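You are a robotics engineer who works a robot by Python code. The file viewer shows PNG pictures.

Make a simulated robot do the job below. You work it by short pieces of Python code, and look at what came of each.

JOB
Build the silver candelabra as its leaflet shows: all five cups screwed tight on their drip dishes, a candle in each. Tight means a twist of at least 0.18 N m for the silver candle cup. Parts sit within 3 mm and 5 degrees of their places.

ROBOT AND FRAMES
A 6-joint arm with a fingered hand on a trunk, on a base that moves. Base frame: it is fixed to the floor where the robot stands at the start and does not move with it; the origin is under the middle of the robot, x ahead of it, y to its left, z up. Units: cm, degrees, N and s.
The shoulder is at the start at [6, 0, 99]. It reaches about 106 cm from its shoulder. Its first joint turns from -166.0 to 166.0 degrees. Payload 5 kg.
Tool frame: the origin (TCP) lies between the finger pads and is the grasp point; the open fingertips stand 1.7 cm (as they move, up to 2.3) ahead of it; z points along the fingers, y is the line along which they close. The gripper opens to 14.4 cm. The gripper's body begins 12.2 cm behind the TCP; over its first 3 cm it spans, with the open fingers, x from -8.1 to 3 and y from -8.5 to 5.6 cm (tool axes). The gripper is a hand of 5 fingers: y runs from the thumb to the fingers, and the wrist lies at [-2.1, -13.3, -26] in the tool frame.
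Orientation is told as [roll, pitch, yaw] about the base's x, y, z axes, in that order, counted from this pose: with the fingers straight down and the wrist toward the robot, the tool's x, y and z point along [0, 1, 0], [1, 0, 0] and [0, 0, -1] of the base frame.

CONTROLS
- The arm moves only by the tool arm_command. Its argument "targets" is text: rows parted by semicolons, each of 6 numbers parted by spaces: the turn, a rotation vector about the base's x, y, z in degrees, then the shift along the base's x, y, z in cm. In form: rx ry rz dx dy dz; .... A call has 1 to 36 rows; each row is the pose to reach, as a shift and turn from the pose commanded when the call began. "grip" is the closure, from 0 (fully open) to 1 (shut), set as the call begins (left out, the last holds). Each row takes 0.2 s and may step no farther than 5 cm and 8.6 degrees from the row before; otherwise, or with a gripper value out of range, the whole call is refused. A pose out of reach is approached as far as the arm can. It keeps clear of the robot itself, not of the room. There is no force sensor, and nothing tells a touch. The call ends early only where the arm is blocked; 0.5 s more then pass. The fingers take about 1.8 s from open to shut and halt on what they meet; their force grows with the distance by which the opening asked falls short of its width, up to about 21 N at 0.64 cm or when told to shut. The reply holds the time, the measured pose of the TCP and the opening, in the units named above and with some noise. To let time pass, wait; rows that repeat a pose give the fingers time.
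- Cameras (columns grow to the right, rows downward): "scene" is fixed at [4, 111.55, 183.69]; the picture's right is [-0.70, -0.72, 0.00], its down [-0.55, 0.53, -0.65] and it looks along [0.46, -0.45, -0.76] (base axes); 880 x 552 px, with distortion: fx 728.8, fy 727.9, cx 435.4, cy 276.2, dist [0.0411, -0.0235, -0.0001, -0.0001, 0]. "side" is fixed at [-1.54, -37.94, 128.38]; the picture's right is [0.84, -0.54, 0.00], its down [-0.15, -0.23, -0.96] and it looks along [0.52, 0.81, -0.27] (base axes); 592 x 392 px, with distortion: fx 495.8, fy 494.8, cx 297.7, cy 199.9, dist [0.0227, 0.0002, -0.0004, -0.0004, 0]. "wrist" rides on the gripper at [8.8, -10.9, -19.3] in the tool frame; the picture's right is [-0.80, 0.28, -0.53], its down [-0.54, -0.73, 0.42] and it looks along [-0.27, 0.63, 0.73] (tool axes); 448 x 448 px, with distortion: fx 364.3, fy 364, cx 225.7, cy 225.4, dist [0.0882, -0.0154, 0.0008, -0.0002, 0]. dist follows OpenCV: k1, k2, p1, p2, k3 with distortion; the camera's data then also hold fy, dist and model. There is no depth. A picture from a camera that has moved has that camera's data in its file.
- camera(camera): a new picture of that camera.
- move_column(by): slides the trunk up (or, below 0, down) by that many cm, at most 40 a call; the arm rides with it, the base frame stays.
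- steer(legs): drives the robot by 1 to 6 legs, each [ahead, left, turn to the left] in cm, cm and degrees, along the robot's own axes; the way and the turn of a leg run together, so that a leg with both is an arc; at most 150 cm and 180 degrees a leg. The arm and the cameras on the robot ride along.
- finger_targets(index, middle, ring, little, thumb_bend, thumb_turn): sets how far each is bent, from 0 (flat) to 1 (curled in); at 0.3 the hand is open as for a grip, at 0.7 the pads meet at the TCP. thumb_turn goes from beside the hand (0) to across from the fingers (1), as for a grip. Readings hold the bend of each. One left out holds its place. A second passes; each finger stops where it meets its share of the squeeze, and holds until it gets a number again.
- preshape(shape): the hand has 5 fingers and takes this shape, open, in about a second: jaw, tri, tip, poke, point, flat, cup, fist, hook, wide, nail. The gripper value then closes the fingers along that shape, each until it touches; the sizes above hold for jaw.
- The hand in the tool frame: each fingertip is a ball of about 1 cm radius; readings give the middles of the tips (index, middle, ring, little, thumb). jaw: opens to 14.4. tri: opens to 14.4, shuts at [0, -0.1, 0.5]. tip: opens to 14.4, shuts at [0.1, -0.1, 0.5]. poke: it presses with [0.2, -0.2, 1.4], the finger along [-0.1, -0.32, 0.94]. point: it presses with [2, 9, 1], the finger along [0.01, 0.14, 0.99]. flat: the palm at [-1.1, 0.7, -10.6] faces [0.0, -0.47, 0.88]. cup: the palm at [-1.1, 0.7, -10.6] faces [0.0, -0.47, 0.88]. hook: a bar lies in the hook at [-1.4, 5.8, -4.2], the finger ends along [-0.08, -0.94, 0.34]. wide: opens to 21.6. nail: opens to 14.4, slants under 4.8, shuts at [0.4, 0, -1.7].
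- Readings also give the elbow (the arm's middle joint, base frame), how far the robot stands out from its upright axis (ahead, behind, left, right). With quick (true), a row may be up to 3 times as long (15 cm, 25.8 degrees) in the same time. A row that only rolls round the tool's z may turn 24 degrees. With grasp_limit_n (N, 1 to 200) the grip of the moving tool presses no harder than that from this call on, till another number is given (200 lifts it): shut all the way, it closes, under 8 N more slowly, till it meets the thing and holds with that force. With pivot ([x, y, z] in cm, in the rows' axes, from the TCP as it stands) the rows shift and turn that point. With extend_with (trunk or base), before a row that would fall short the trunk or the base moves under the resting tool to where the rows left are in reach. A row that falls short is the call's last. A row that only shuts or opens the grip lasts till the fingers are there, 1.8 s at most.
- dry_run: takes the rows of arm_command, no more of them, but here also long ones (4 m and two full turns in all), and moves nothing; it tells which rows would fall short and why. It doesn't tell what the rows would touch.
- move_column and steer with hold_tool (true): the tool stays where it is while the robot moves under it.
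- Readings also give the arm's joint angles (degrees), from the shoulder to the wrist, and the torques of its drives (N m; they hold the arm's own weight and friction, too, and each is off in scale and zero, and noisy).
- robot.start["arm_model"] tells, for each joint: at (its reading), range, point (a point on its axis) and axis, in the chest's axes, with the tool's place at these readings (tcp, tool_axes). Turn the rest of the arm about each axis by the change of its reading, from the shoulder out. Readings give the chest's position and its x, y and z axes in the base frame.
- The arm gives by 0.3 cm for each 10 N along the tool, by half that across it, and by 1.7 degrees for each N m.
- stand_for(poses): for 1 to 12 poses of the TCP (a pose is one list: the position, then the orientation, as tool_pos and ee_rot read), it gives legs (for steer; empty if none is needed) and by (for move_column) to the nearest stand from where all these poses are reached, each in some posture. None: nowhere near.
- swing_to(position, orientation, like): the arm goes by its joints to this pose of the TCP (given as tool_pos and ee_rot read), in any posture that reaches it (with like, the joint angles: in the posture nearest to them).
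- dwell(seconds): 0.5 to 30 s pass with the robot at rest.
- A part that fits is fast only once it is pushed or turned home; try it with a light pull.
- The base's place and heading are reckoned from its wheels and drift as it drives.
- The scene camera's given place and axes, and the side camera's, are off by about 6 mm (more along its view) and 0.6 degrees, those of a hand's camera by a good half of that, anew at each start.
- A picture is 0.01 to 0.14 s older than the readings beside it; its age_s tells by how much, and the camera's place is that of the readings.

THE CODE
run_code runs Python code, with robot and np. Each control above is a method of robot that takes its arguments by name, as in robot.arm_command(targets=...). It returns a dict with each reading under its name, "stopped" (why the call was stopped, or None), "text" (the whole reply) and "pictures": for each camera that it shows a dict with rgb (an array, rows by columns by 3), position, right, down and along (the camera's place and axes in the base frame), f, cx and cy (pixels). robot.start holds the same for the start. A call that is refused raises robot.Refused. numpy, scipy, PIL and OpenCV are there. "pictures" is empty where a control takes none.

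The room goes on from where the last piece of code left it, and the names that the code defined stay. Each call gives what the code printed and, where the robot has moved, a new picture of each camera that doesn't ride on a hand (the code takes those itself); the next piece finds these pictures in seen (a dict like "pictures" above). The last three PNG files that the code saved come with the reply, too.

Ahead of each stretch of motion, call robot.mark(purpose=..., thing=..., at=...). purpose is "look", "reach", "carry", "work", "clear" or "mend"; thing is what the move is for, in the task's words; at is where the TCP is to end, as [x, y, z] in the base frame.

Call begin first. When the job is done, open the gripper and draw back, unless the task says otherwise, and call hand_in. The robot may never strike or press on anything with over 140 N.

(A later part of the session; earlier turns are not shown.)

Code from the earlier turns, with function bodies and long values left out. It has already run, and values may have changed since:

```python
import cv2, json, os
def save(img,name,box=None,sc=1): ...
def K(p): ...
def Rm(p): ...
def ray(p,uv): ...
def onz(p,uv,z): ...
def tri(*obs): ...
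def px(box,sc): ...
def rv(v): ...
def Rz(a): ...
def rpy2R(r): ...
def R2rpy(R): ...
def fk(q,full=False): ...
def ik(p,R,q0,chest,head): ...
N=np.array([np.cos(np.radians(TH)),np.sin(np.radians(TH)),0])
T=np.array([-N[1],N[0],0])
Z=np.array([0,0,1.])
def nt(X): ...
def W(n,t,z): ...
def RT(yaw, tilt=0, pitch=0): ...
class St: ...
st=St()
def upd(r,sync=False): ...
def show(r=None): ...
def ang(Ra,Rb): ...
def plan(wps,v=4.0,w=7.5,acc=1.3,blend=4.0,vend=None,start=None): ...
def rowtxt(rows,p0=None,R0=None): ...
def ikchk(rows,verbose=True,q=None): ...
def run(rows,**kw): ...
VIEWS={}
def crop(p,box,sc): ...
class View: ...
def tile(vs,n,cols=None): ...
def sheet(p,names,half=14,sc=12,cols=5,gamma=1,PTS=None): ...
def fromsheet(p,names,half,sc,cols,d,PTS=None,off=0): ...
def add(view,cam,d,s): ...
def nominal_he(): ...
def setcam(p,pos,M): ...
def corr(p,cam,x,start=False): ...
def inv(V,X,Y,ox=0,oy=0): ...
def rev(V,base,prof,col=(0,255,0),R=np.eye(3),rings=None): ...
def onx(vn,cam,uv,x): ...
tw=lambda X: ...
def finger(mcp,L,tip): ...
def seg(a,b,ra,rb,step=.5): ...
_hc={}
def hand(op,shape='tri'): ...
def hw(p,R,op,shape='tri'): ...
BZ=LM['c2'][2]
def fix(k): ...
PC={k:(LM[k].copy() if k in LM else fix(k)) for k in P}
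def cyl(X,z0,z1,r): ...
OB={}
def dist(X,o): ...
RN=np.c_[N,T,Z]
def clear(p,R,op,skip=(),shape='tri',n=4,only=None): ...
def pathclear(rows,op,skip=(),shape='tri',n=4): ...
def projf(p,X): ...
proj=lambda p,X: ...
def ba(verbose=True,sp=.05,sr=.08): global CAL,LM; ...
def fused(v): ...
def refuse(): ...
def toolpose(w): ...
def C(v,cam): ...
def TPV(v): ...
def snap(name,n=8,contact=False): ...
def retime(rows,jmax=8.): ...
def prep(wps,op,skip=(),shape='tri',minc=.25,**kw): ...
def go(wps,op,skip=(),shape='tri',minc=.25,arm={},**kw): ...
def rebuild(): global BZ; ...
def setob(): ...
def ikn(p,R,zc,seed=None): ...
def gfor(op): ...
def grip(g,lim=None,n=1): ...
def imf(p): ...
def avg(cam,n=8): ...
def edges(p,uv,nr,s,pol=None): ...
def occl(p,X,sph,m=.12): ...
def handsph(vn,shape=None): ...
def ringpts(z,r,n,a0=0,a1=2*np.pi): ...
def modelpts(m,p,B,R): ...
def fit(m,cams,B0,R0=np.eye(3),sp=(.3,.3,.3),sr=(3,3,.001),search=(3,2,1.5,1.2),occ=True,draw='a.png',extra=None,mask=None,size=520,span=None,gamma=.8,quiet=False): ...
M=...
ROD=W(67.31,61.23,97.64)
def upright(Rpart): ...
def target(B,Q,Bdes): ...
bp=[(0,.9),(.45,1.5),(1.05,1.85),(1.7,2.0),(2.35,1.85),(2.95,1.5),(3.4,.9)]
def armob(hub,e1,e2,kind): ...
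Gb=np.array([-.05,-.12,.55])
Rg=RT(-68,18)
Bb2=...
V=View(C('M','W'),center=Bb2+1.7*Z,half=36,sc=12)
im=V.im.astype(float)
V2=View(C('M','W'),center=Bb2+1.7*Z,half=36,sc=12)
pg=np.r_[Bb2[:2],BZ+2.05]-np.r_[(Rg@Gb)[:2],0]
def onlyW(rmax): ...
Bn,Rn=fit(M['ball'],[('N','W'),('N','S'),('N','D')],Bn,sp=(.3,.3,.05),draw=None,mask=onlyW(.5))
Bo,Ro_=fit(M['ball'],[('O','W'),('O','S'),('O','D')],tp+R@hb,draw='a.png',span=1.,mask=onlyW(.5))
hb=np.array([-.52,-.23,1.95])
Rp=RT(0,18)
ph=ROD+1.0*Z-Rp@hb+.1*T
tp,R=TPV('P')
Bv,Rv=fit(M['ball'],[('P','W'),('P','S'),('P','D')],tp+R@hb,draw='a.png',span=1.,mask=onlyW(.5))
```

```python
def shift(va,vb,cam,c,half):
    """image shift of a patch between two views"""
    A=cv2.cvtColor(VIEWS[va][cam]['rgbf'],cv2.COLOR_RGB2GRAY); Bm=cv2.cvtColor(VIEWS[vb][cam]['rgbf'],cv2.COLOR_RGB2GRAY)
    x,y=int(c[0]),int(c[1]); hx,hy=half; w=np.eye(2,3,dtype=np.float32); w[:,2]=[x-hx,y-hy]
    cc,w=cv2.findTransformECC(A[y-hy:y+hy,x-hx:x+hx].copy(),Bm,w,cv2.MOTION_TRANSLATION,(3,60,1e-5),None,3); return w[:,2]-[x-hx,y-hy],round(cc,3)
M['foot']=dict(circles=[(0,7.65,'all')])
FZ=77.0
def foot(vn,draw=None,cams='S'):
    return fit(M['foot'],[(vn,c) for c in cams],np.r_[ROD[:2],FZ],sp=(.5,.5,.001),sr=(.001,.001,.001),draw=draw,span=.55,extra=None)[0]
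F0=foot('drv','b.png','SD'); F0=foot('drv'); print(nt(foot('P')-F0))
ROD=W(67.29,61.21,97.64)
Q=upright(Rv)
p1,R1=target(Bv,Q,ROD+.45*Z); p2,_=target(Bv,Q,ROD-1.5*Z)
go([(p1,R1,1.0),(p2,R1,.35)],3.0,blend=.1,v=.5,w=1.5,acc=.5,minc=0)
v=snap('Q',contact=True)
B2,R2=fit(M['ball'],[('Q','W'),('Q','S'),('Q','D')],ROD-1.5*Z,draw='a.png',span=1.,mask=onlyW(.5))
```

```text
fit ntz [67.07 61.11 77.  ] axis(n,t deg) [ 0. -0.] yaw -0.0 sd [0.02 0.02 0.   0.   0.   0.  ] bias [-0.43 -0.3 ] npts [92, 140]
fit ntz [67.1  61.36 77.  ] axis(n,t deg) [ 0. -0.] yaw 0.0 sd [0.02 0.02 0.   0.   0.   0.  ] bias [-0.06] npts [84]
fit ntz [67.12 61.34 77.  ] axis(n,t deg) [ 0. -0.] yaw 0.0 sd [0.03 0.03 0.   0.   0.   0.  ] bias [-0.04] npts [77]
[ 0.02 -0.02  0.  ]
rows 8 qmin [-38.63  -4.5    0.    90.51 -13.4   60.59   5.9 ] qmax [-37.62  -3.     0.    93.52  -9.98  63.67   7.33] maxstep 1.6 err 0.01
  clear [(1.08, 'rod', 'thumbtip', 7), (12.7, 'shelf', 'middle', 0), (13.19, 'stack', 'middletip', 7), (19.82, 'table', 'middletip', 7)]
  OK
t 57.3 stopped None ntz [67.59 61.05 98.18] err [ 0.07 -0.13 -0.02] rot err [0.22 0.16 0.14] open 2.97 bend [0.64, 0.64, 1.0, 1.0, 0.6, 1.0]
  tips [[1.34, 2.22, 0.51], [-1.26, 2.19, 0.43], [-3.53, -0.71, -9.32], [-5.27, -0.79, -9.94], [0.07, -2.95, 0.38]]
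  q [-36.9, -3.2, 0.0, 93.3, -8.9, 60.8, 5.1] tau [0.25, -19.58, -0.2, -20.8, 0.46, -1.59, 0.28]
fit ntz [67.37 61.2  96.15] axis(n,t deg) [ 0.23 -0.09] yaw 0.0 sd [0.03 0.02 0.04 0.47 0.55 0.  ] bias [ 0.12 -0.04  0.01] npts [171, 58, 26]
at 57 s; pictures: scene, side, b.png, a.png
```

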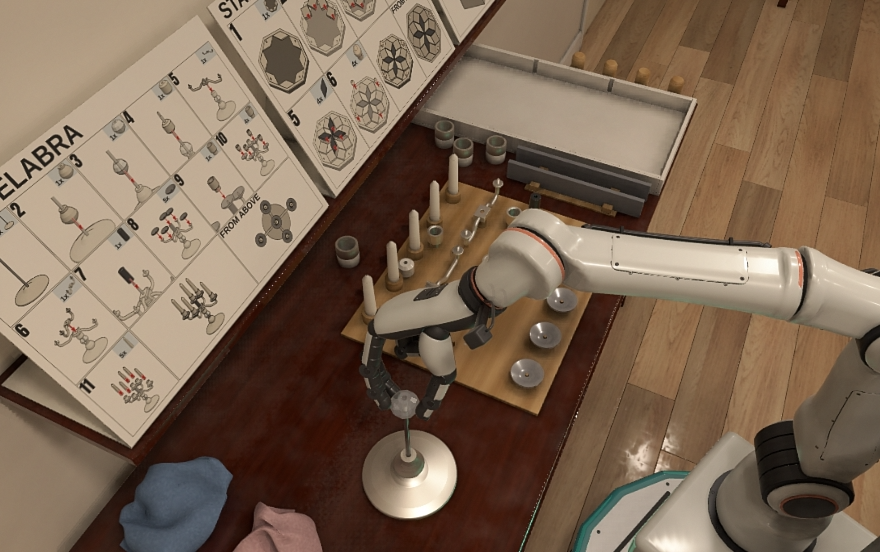

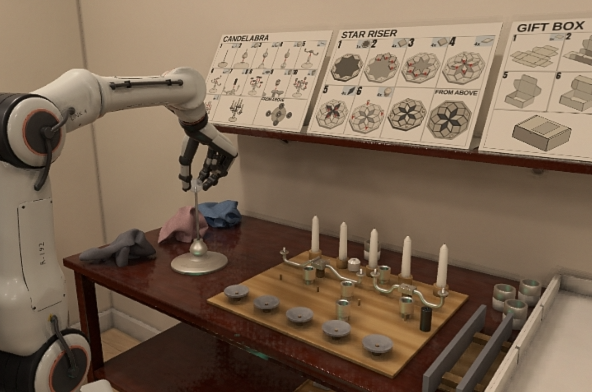

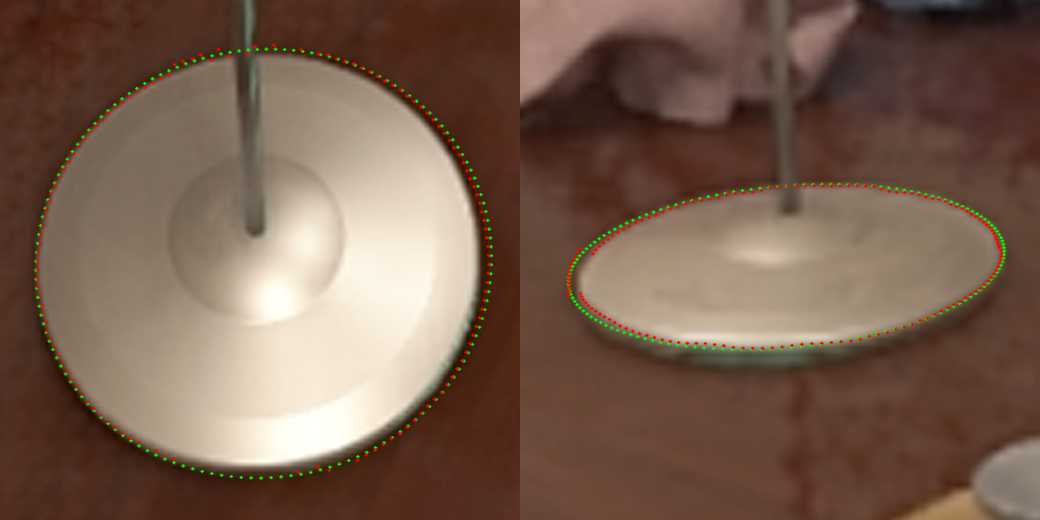

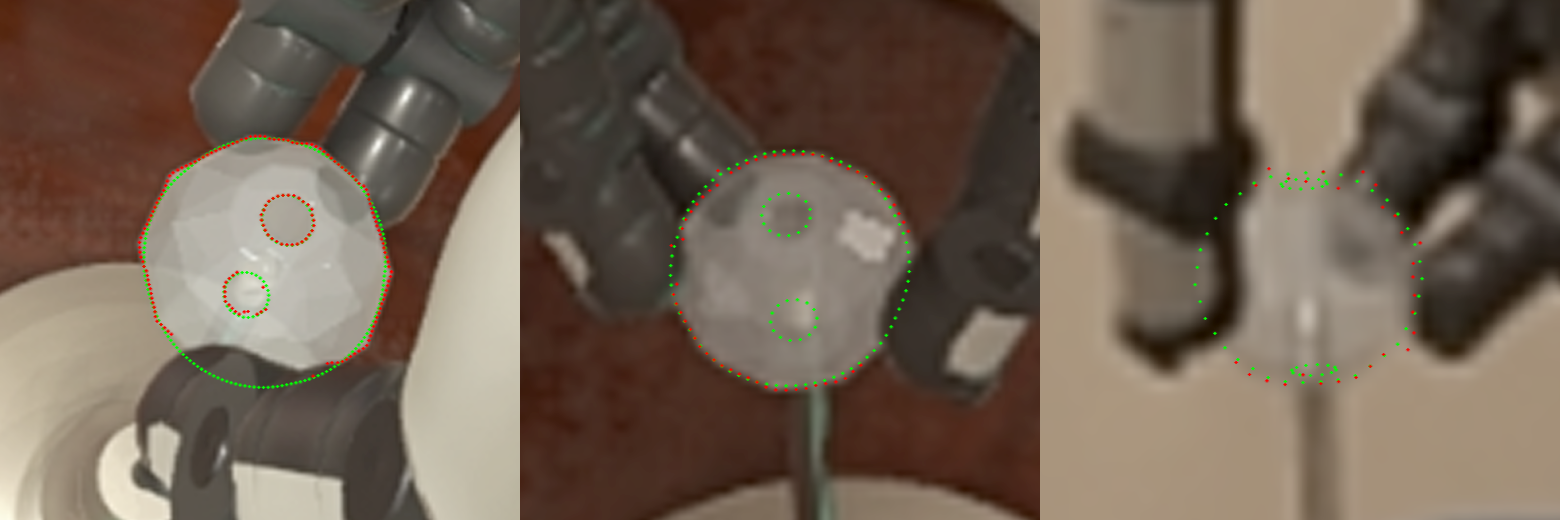

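```python
p3=st.pc+(83.05-B2[2])*Z-.03*N
go([(p3+1.0*Z,st.Rc,1.8),(p3,st.Rc,.4)],3.0,blend=.1,acc=.6,minc=0)
v=snap('R',contact=True)
B3,R3=fit(M['ball'],[('R','W'),('R','S'),('R','D')],np.r_[ROD[:2],83.05],sr=(.5,.5,.001),draw='a.png',span=1.2,mask=onlyW(.5))
# collar and candle models
M['collar']=dict(circles=[(3.0,.39,'all',1),(2.25,1.55,'near')],hulls=[dict(prof=[(0,1.3),(.25,1.55),(2.25,1.55),(3.0,1.0)])])
Bc,_=fit(M['collar'],[('C','W'),('drv','S'),('drv','D')],np.r_[PC['collar'][:2],BZ+.05],sr=(.01,.01,.001),draw='b.png',span=.8,extra=seg(np.r_[PC['k2'][:2],BZ],PC['k2'],1.2,1.0))
M['candle']=dict(hulls=[dict(prof=[(2.4,1.1),(11,.95),(12.25,.25)],keep=(2.8,12.1))])
Bk,_=fit(M['candle'],[('C','W'),('drv','S'),('drv','D')],np.r_[PC['k3'][:2],BZ+.05],sr=(.5,.5,.001),draw='c.png',span=.6)
```

```text
rows 12 qmin [-37.62  -3.62   0.    93.3   -9.66  39.12   5.1 ] qmax [-36.9   -1.96   0.   110.42  -1.1   60.8    9.08] maxstep 2.8 err 0.01
  clear [(0.89, 'stack', 'middletip', 11), (1.05, 'rod', 'thumbtip', 0), (6.72, 'table', 'middletip', 11), (13.24, 'shelf', 'middle', 0)]
  OK
t 60.0 stopped None ntz [67.47 61.01 85.07] err [-0.02 -0.17 -0.03] rot err [0.22 0.06 0.14] open 2.99 bend [0.63, 0.64, 1.0, 1.0, 0.6, 1.0]
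  tips [[1.34, 2.22, 0.51], [-1.23, 2.1, 0.47], [-3.53, -0.71, -9.32], [-5.27, -0.79, -9.94], [0.07, -2.95, 0.38]]
  q [-36.8, -2.0, 0.0, 110.5, 0.6, 39.2, 7.1] tau [0.55, -19.2, 0.03, -20.22, 0.29, -1.07, 0.15]
fit ntz [67.23 61.13 83.02] axis(n,t deg) [-0.23 -0.12] yaw -0.0 sd [0.03 0.02 0.05 0.44 0.43 0.  ] bias [-0.02 -0.09 -0.07] npts [169, 39, 22]
fit ntz [86.96 25.18 77.22] axis(n,t deg) [-0.  0.] yaw 0.0 sd [0.03 0.01 0.03 0.01 0.01 0.  ] bias [ 0.06 -0.08 -0.12] npts [162, 59, 56]
fit ntz [87.6  20.17 77.07] axis(n,t deg) [ 0.06 -0.1 ] yaw -0.0 sd [0.05 0.02 0.04 0.17 0.35 0.  ] bias [-0.82 -0.27 -0.33] npts [156, 59, 59]
at 60 s; pictures: scene, side, a.png, b.png, c.png
```

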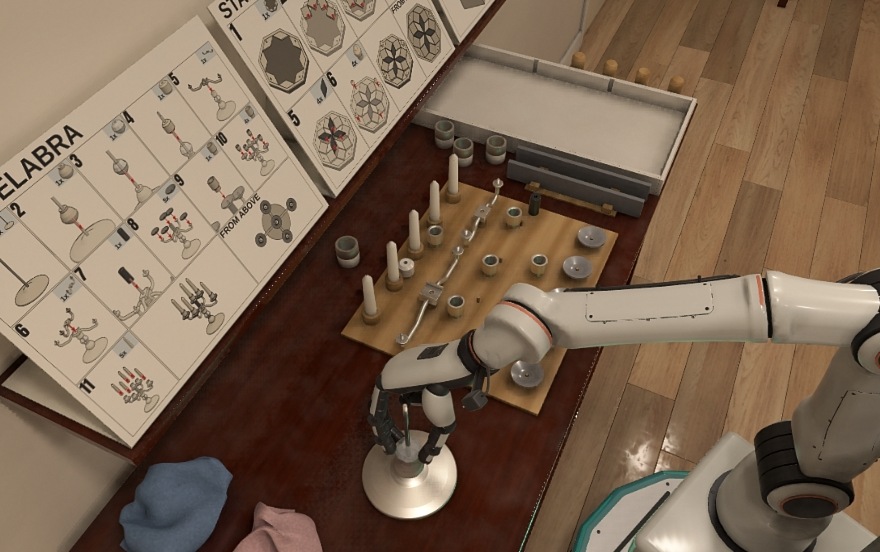

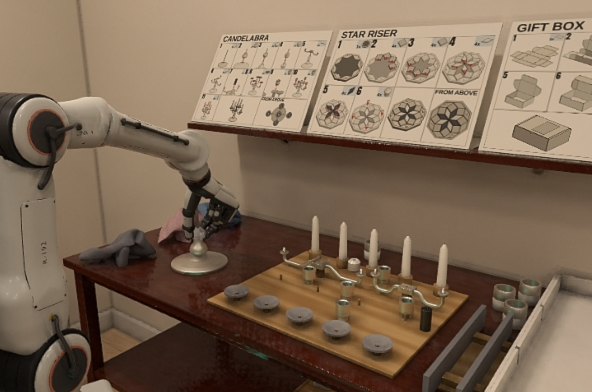

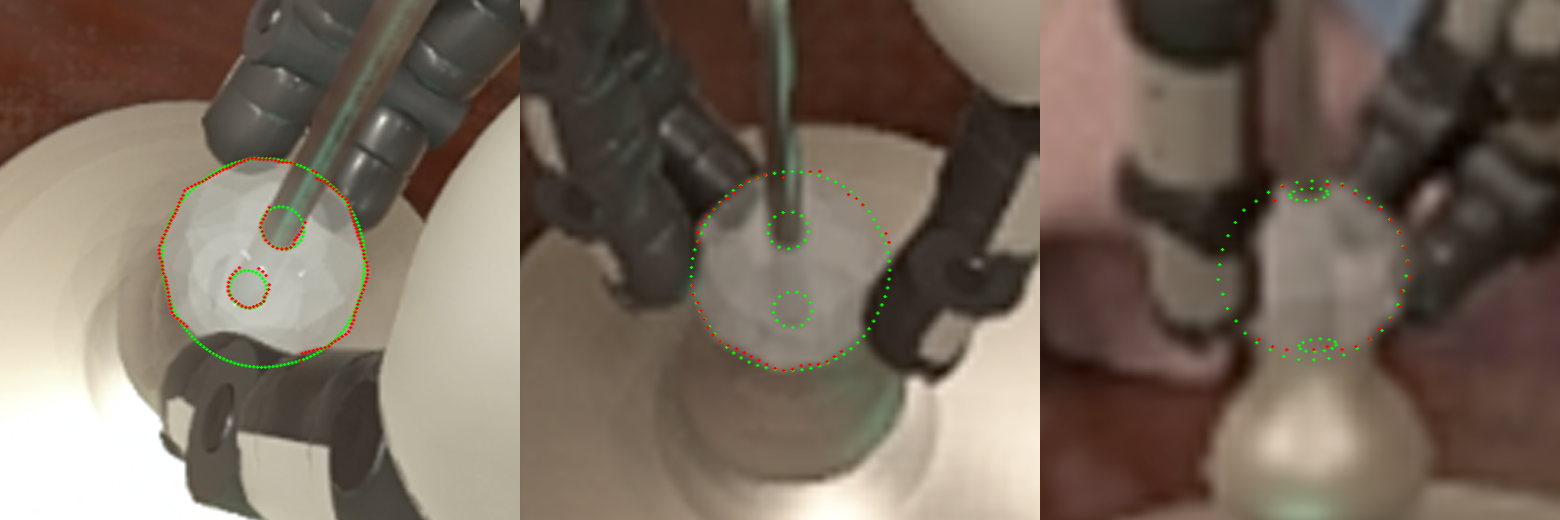

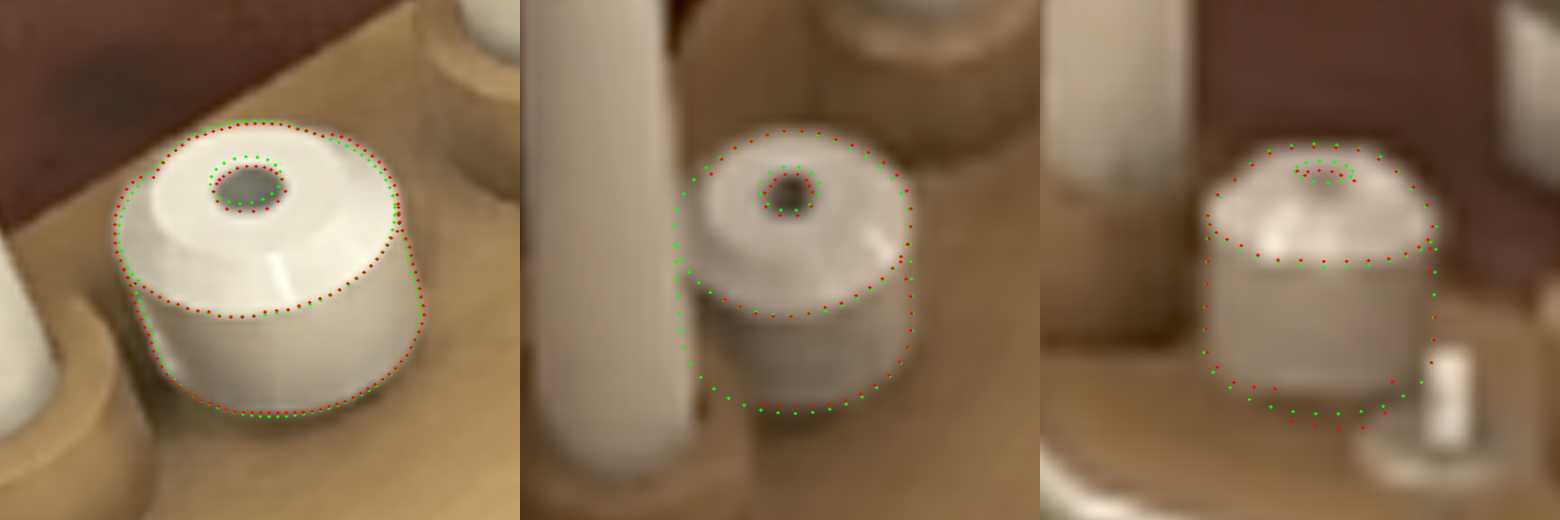

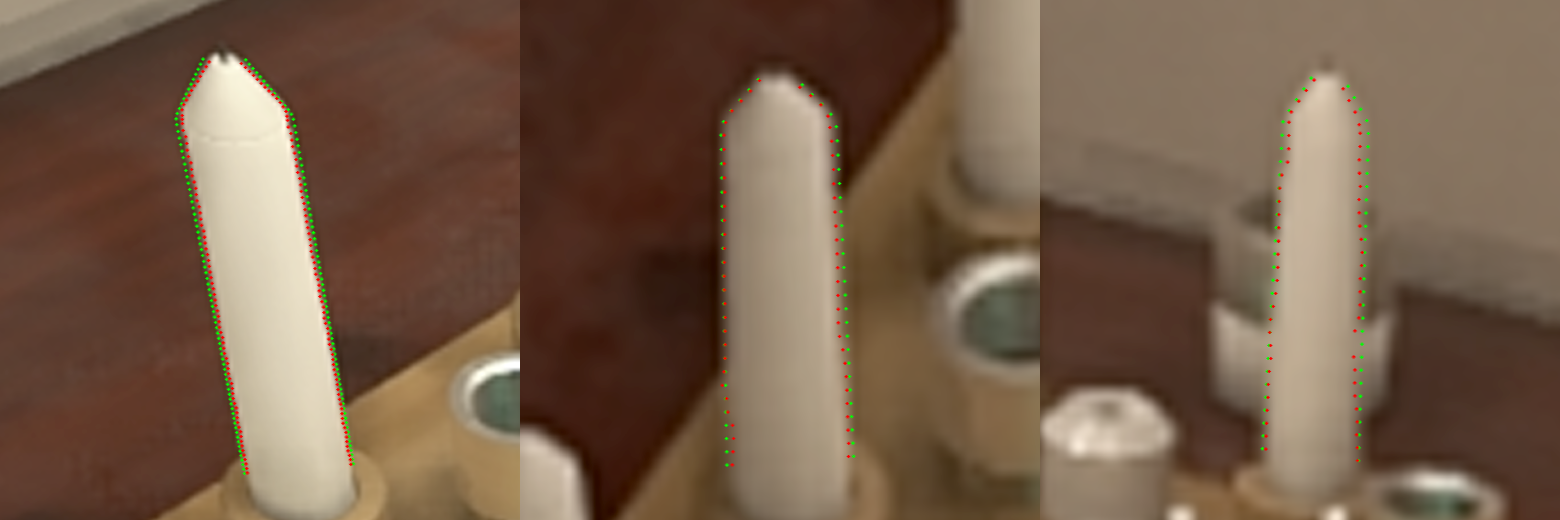

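```python
_hand=hand
def hand(op,shape='tri'):
    if not shape.startswith('out'): return _hand(op,shape)
    key=(round(op,2),shape)
    if key in _hc: return _hc[key]
    yr=float(shape[3:]); H,l=_hand(op,'tri'); k=~np.isin(l,['ring','little']); out=[H[k]]; lab=list(l[k])
    for nme,xm,xt,mcp,L,zt in(('ring',-4.7,-3.95,(4.3,-10.5),(6.4,4.2,2.2),.05),('little',-7,-6.05,(2.9,-11.2),(5.6,2.9,2.1),np.interp(yr,[1.4,8],[-1.7,-2.6]))):
        J=finger(np.array(mcp),L,np.array([yr,zt])); J=np.c_[np.interp([0,L[0],L[0]+L[1],sum(L)],[0,sum(L)],[xm,xt]),J]
        for i,(ra,rb) in enumerate(((1.2,1.15),(1.1,1.05),(1,.92))): s_=seg(J[i],J[i+1],ra,rb); out.append(s_); lab+=[nme]*len(s_)
    _hc[key]=(np.vstack(out),np.array(lab)); return _hc[key]
M['collar']=dict(circles=[(3.0,.39,'all',1),(2.42,1.55,'near')],hulls=[dict(prof=[(0,1.05),(.55,1.55),(2.42,1.55),(3.0,1.08)])])
Bc,_=fit(M['collar'],[('C','W'),('drv','S'),('drv','D')],np.r_[PC['collar'][:2],BZ+.05],sr=(.01,.01,.001),draw='b.png',span=.8,extra=seg(np.r_[PC['k2'][:2],BZ],PC['k2'],1.2,1.0))
M['candle']=dict(hulls=[dict(prof=[(2.4,1.01),(11,.86),(12.25,.18)],keep=(2.8,12.1))])
KB={}
for k in'12345':
    cams=[('drv','S'),('drv','D')]+([('C','W')] if k in'345' else [('B','W')] if k=='1' else [])
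    KB[k],_=fit(M['candle'],cams,np.r_[PC['k'+k][:2],BZ+.05],sp=(.3,.3,.03),sr=(.2,.2,.001),draw=None)
    OB['k'+k]=[cyl(KB[k],BZ,BZ+2.25,1.7),('sph',np.vstack([seg(KB[k],KB[k]+11*Z,1.05,.87,.3),seg(KB[k]+11*Z,KB[k]+12.2*Z,.75,.2,.3)]))]
OB['collar']=[cyl(Bc,BZ,BZ+3.05,1.55)]
OB['stack']=[cyl(ROD,78.7,81.4,2.4),cyl(ROD,78.7,83.1,1.3),('sph',np.array([np.r_[ROD[:2],84.72,2.0]]))]
Gc=np.array([0,-.2,.55]); res=[]
for yaw in range(-20,35,5):
  for tl in(-5,0,5,10):
    for pt in(-5,0,5,10):
      R=RT(yaw,tl,pt); p=np.r_[Bc[:2],BZ+1.9]-R@Gc
      c=min(clear(p,R,4.0,['collar'],'out4.5',n=1)[0],clear(p,R,2.1,['collar'],'out4.5',n=1)[0],clear(p+3*Z,R,4.0,['collar'],'out4.5',n=1)[0]); res.append((c,yaw,tl,pt))
for r in sorted(res,reverse=True)[:12]: print(r)
```

```text
fit ntz [86.94 25.19 77.09] axis(n,t deg) [ 0. -0.] yaw 0.0 sd [0.03 0.01 0.03 0.01 0.01 0.  ] bias [ 0.32 -0.01 -0.01] npts [159, 59, 61]
fit ntz [87.44 37.71 77.09] axis(n,t deg) [0.07 0.07] yaw -0.0 sd [0.03 0.03 0.06 0.2  0.2  0.  ] bias [ 0.08 -0.04  0.18] npts [59, 55, 98]
fit ntz [87.54 28.94 77.03] axis(n,t deg) [0.01 0.  ] yaw 0.0 sd [0.03 0.03 0.03 0.18 0.18 0.  ] bias [ 0.16 -0.01] npts [60, 58]
fit ntz [87.61 20.16 77.05] axis(n,t deg) [ 0.03 -0.03] yaw -0.0 sd [0.03 0.02 0.04 0.13 0.19 0.  ] bias [ 0.14 -0.    0.23] npts [60, 59, 155]
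fit ntz [87.66 11.39 77.05] axis(n,t deg) [0.16 0.07] yaw -0.0 sd [0.04 0.03 0.04 0.2  0.28 0.  ] bias [0.05 0.02 0.22] npts [59, 62, 144]
fit ntz [87.79  2.62 77.04] axis(n,t deg) [0.01 0.03] yaw 0.0 sd [0.03 0.02 0.03 0.16 0.17 0.  ] bias [0.06 0.03 0.18] npts [57, 66, 137]
((0.76, 'k3', 'ring'), -10, -5, 0)
((0.69, 'k3', 'ring'), -10, 0, -5)
((0.69, 'k3', 'little'), -10, -5, 5)
((0.68, 'k3', 'ring'), -10, 0, 0)
((0.65, 'board', 'indextip'), -10, -5, -5)
((0.64, 'k2', 'indextip'), -5, -5, -5)
((0.63, 'k2', 'indextip'), -5, 0, 0)
((0.63, 'k2', 'indextip'), -5, -5, 0)
((0.63, 'board', 'middletip'), -10, 5, -5)
((0.62, 'k2', 'indextip'), -5, 5, -5)
((0.62, 'k2', 'indextip'), -5, 0, 5)
((0.62, 'k2', 'indextip'), -5, 0, -5)
at 60 s; pictures: b.png
```

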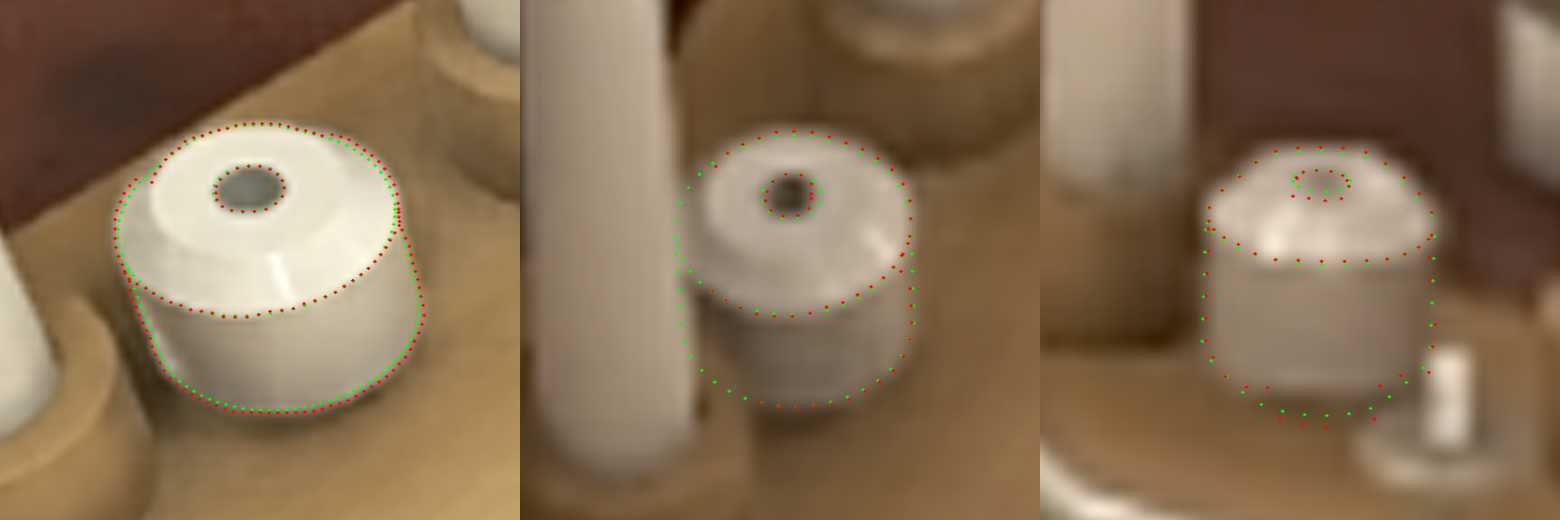

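```python
Rg=RT(-8); pg=np.r_[Bc[:2],BZ+1.95]-Rg@Gc; print(nt(pg))
for dz in(0,2,5,8,10,11,12,13):
    print(dz,clear(pg+dz*Z,Rg,4.2,['collar','board','table'],'out5.5',n=4))
for pt in (10,20): print(pt,clear(pg+13*Z,RT(-8,0,pt),4.2,['collar','board','table'],'out5.5',n=4))
print(ikn(pg,Rg,83.3),ikn(pg+12*Z,Rg,83.3))
# shelf check in the pictures
vs=[]
for cam,box in(('D',(170,20,600,200)),('S',(0,0,520,480))):
    V=View(C('drv',cam),box,2)
    for z in(107.4,110.6): V.line([W(87.5,t_,z) for t_ in np.linspace(-40,86,20)])
    vs.append(V)
tile(vs,'a.png',1)
V=View(C('A','W'),(200,0,448,200),4)
for z in(107.4,110.6): V.line([W(87.5,t_,z) for t_ in np.linspace(30,70,20)])
V.save('b.png')
print(st.p, clear(st.pc,st.Rc,4.8,shape='out5.5'))
```

```text
[87.13 25.17 79.48]
0 [(0.85, 'k3', 'palm'), (1.51, 'k2', 'indextip'), (1.57, 'L', 'thumb'), (2.52, 'jars', 'index')]
2 [(1.95, 'k3', 'middletip'), (2.07, 'k2', 'indextip'), (2.39, 'L', 'thumbtip'), (3.19, 'jars', 'index')]
5 [(2.12, 'k3', 'middletip'), (2.27, 'k2', 'indextip'), (3.83, 'L', 'thumbtip'), (4.48, 'jars', 'index')]
8 [(2.17, 'k3', 'middletip'), (2.32, 'k2', 'indextip'), (3.8, 'shelf', 'palm'), (5.89, 'L', 'thumbtip')]
10 [(2.06, 'shelf', 'palm'), (2.29, 'k3', 'middletip'), (2.44, 'k2', 'indextip'), (7.13, 'k4', 'little')]
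11 [(1.23, 'shelf', 'palm'), (2.63, 'k3', 'middletip'), (2.77, 'k2', 'indextip'), (7.58, 'k4', 'little')]
12 [(0.32, 'shelf', 'palm'), (3.15, 'k3', 'middletip'), (3.28, 'k2', 'indextip'), (8.12, 'k4', 'little')]
13 [(-0.49, 'shelf', 'palm'), (3.7, 'k3', 'middletip'), (3.84, 'k2', 'indextip'), (8.68, 'k4', 'little')]
10 [(0.41, 'shelf', 'palm'), (4.04, 'k3', 'middletip'), (4.09, 'k2', 'thumbtip'), (9.09, 'k4', 'little')]
20 [(0.92, 'shelf', 'palm'), (3.68, 'k2', 'thumbtip'), (4.38, 'k3', 'middletip'), (9.39, 'L', 'thumbtip')]
[ -8.06  27.29   0.    78.54  -7.65  43.29 -17.12] [ -8.08  26.4    0.    63.1  -14.27  62.7  -21.57]
[42.96 80.18 85.07] [(0.34, 'stack', 'thumbtip'), (1.33, 'rod', 'palm'), (6.11, 'table', 'ring'), (12.37, 'L', 'little')]
at 60 s; pictures: a.png, b.png
```

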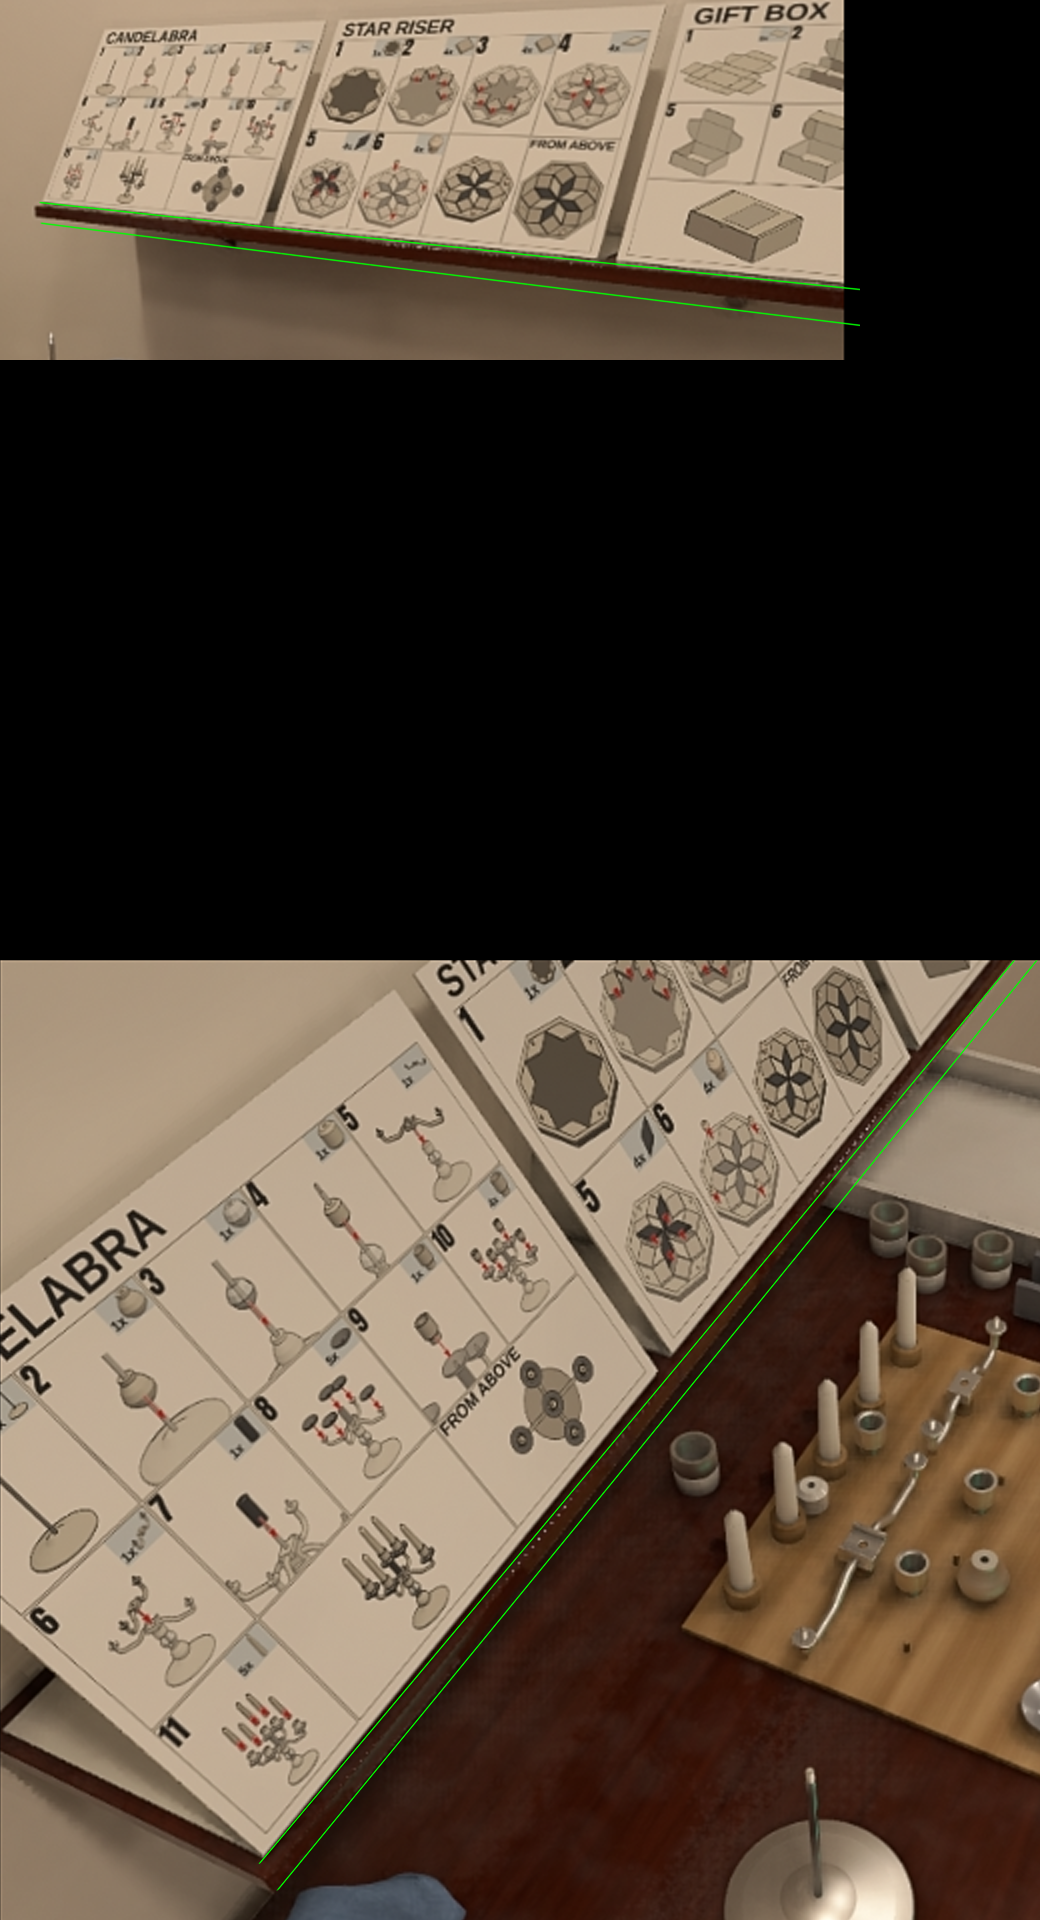

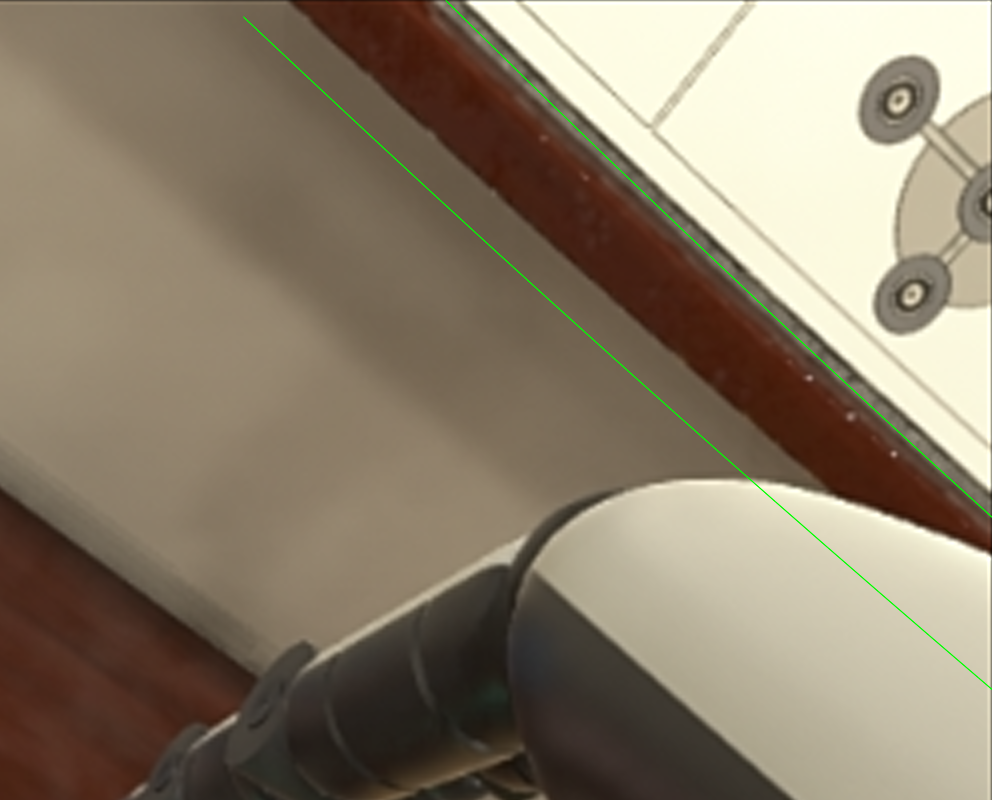

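```python
OB['shelf']=[('box',W(100,0,109.4),RN,np.array([12.4,86,1.25])),('box',W(96.5,0,123),RN@rv([0,30,0]),np.array([.8,86,15.5]))]
robot.mark(purpose='clear',thing='glass ball of the stem',at=list(st.pc+4*Z-2*T))
r=robot.finger_targets(index=.57,middle=.57,ring=.45,little=.45,thumb_bend=.55); upd(r); show()
t=np.array(r['fingertips']); op=round(t[0,1]-t[4,1]-2.14,1); shp='out%.1f'%t[2,1]; print(op,shp)
wps=[(st.pc+4*Z-2*T,st.Rc,1.5),(W(68,49,93),RT(-2,12)),(W(77,25.2,94),Rg),(W(83.5,25.2,92.6),Rg,2),(W(87.13,25.17,88.5),Rg,1.5),(pg+5*Z,Rg,1.5)]
rows,ok=prep(wps,op,shape=shp,minc=.3,v=4.,acc=1.0,blend=4)
print(pathclear(rows[8:],op,shape=shp,n=6))
```

```text
t 61.3 stopped None ntz [67.42 61.08 84.99] err [-0.08 -0.1  -0.11] rot err [0.22 0.16 0.14] open 5.97 bend [0.56, 0.56, 0.93, 0.94, 0.55, 1.0]
  tips [[0.97, 3.49, 0.64], [-1.61, 3.45, 0.47], [-3.79, -0.68, -7.46], [-5.08, -1.1, -8.25], [-0.43, -3.76, 0.47]]
  q [-36.9, -2.0, 0.0, 110.5, 0.4, 39.2, 7.2] tau [0.66, -18.99, -0.11, -20.53, 0.36, -1.51, 0.17]
5.1 out-0.7
rows 25 qmin [-37.19  -7.54   0.    68.84 -12.88  39.2  -23.14] qmax [ -6.33  26.15   0.   110.5    0.4   60.45   8.34] maxstep 3.7 err 0.01
  clear [(-1.12, 'k3', 'ring', 23), (0.59, 'stack', 'thumbtip', 0), (1.7, 'rod', 'palm', 0), (2.12, 'k2', 'indextip', 19)]
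  NOT OK
[(-1.12, 'k3', 'ring', 15), (2.12, 'k2', 'indextip', 11), (2.27, 'shelf', 'palm', 9), (3.5, 'collar', 'thumbtip', 16), (3.51, 'L', 'thumbtip', 16), (4.2, 'jars', 'index', 16)]
at 61 s; pictures: scene, side
```

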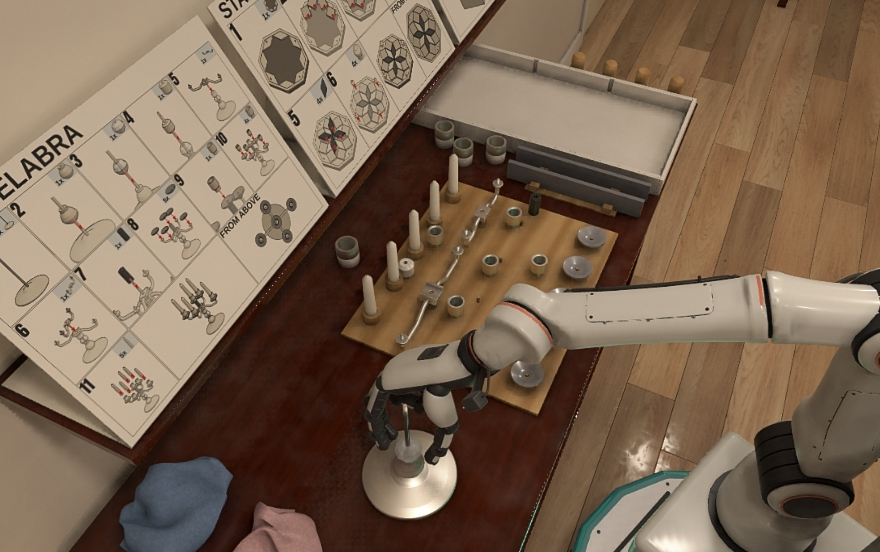

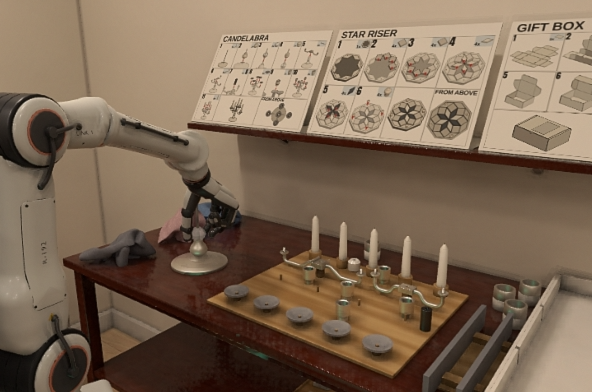

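```python
print(r['text'])
v=snap('S')
tile([View(C('S','W'),(100,100,400,400),2.5),View(C('S','D'),center=st.p+4*Z,half=40,sc=9,gamma=.6)],'a.png')
print(open('now.json').read()[:1500])
```

```text
time: 61.3
tool_pos: [42.88, 80.23, 84.99]
ee_rot: [20.1, 3.3, 19.9]
opening: 5.97
shape: fingers
bend: [0.56, 0.56, 0.93, 0.94, 0.55, 1.0]
fingertips: [[0.97, 3.49, 0.64], [-1.61, 3.45, 0.47], [-3.79, -0.68, -7.46], [-5.08, -1.1, -8.25], [-0.43, -3.76, 0.47]]
joint angles: [-36.9, -2.0, 0.0, 110.5, 0.4, 39.2, 7.2]
joint torques: [0.66, -18.99, -0.11, -20.53, 0.36, -1.51, 0.17]
elbow: [2.94, 41.7, 118.67]
trunk travel left (down, up): [-23.9, 35.1]
robot x, y, heading: [-4.88, 40.39, -0.1]
stands out: [57.6, 31.9, 44.0, 31.9]
chest position: [-4.81, 40.22, 83.3]
chest axes: [[1.0, -0.0026, -0.0005], [0.0026, 1.0, -0.0012], [0.0005, 0.0011, 1.0]]
{"scene": "pics/405_scene", "side": "pics/405_side"}
at 61 s; pictures: a.png
```

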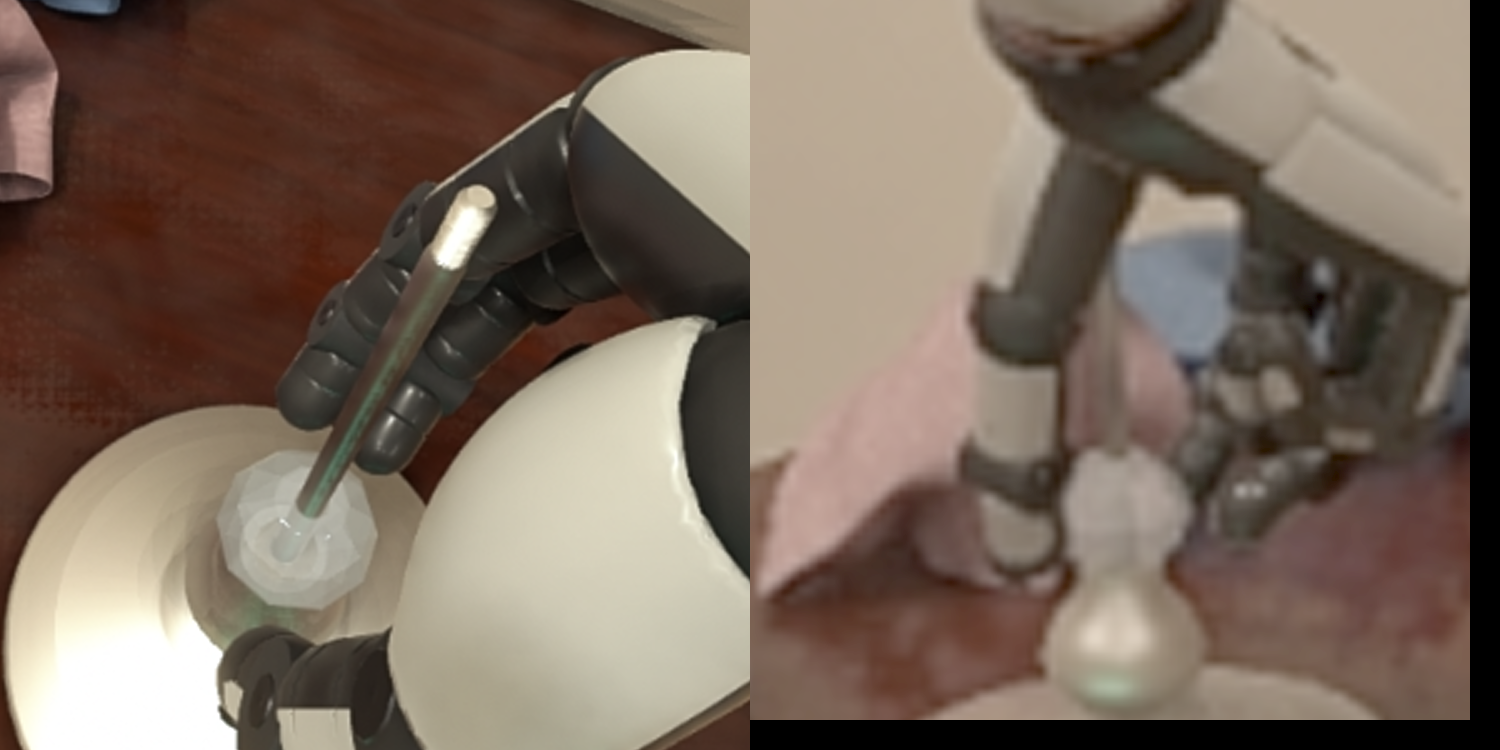

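```python
robot.mark(purpose='reach',thing='silver collar of the stem',at=list(pg))
r=robot.finger_targets(ring=.45,little=.45); upd(r); show()
```

```text
t 62.6 stopped None ntz [67.42 61.09 85.  ] err [-0.08 -0.09 -0.1 ] rot err [0.22 0.16 0.14] open 5.97 bend [0.56, 0.56, 0.82, 0.86, 0.55, 1.0]
  tips [[0.97, 3.49, 0.64], [-1.61, 3.45, 0.47], [-3.78, 0.23, -4.87], [-4.85, -0.61, -6.43], [-0.43, -3.76, 0.47]]
  q [-36.9, -2.0, 0.0, 110.5, 0.4, 39.2, 7.2] tau [0.53, -18.91, -0.01, -20.37, 0.29, -1.55, 0.22]
at 63 s; pictures: scene, side
```

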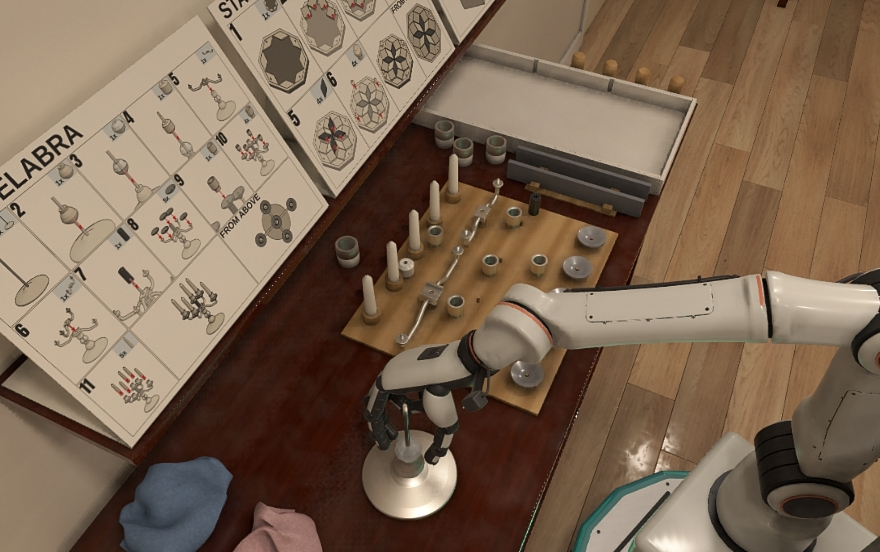

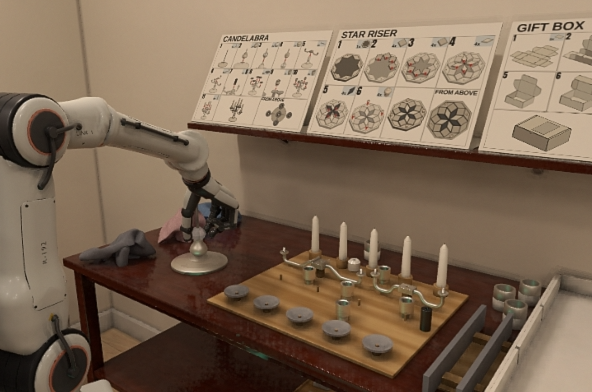

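```python
wps=[(st.pc+4*Z-2*T,st.Rc,1.5),(W(68,49,93),RT(-2,12)),(W(76,26,94),Rg)]
print(pathclear(plan(wps),op,shape='out3.0'))
go(wps,op,minc=.3,v=3.6,acc=1.0,blend=4)
v=snap('T'); V=View(C('T','W'),(0,0,448,448),2.5); rev(V,Bc,M['collar']['hulls'][0]['prof']); V.save('a.png')
```

```text
[(0.62, 'stack', 'thumbtip', 0), (1.77, 'rod', 'palm', 0), (6.18, 'shelf', 'palm', 14), (6.97, 'table', 'ring', 0)]
rows 16 qmin [-37.2   -7.56   0.    85.93 -11.7   39.2  -22.89] qmax [ -6.34   6.67   0.   110.5    0.4   59.12   8.35] maxstep 3.3 err 0.01
  clear [(0.59, 'stack', 'thumbtip', 0), (1.71, 'rod', 'palm', 0), (6.18, 'shelf', 'palm', 15), (7.29, 'table', 'middletip', 0)]
  OK
t 66.4 stopped None ntz [76.05 25.92 93.93] err [ 0.05 -0.08 -0.07] rot err [ 0.18 -0.13  0.4 ] open 5.97 bend [0.56, 0.56, 0.52, 0.67, 0.56, 1.0]
  tips [[0.87, 3.53, 0.64], [-1.61, 3.45, 0.47], [-3.86, 4.5, -0.53], [-5.11, 2.41, -2.42], [-0.43, -3.76, 0.47]]
  q [-5.8, 6.9, 0.0, 85.7, -10.7, 59.1, -24.1] tau [0.06, -23.27, -0.11, -20.39, 0.28, -1.58, 0.34]
at 66 s; pictures: scene, side, a.png
```

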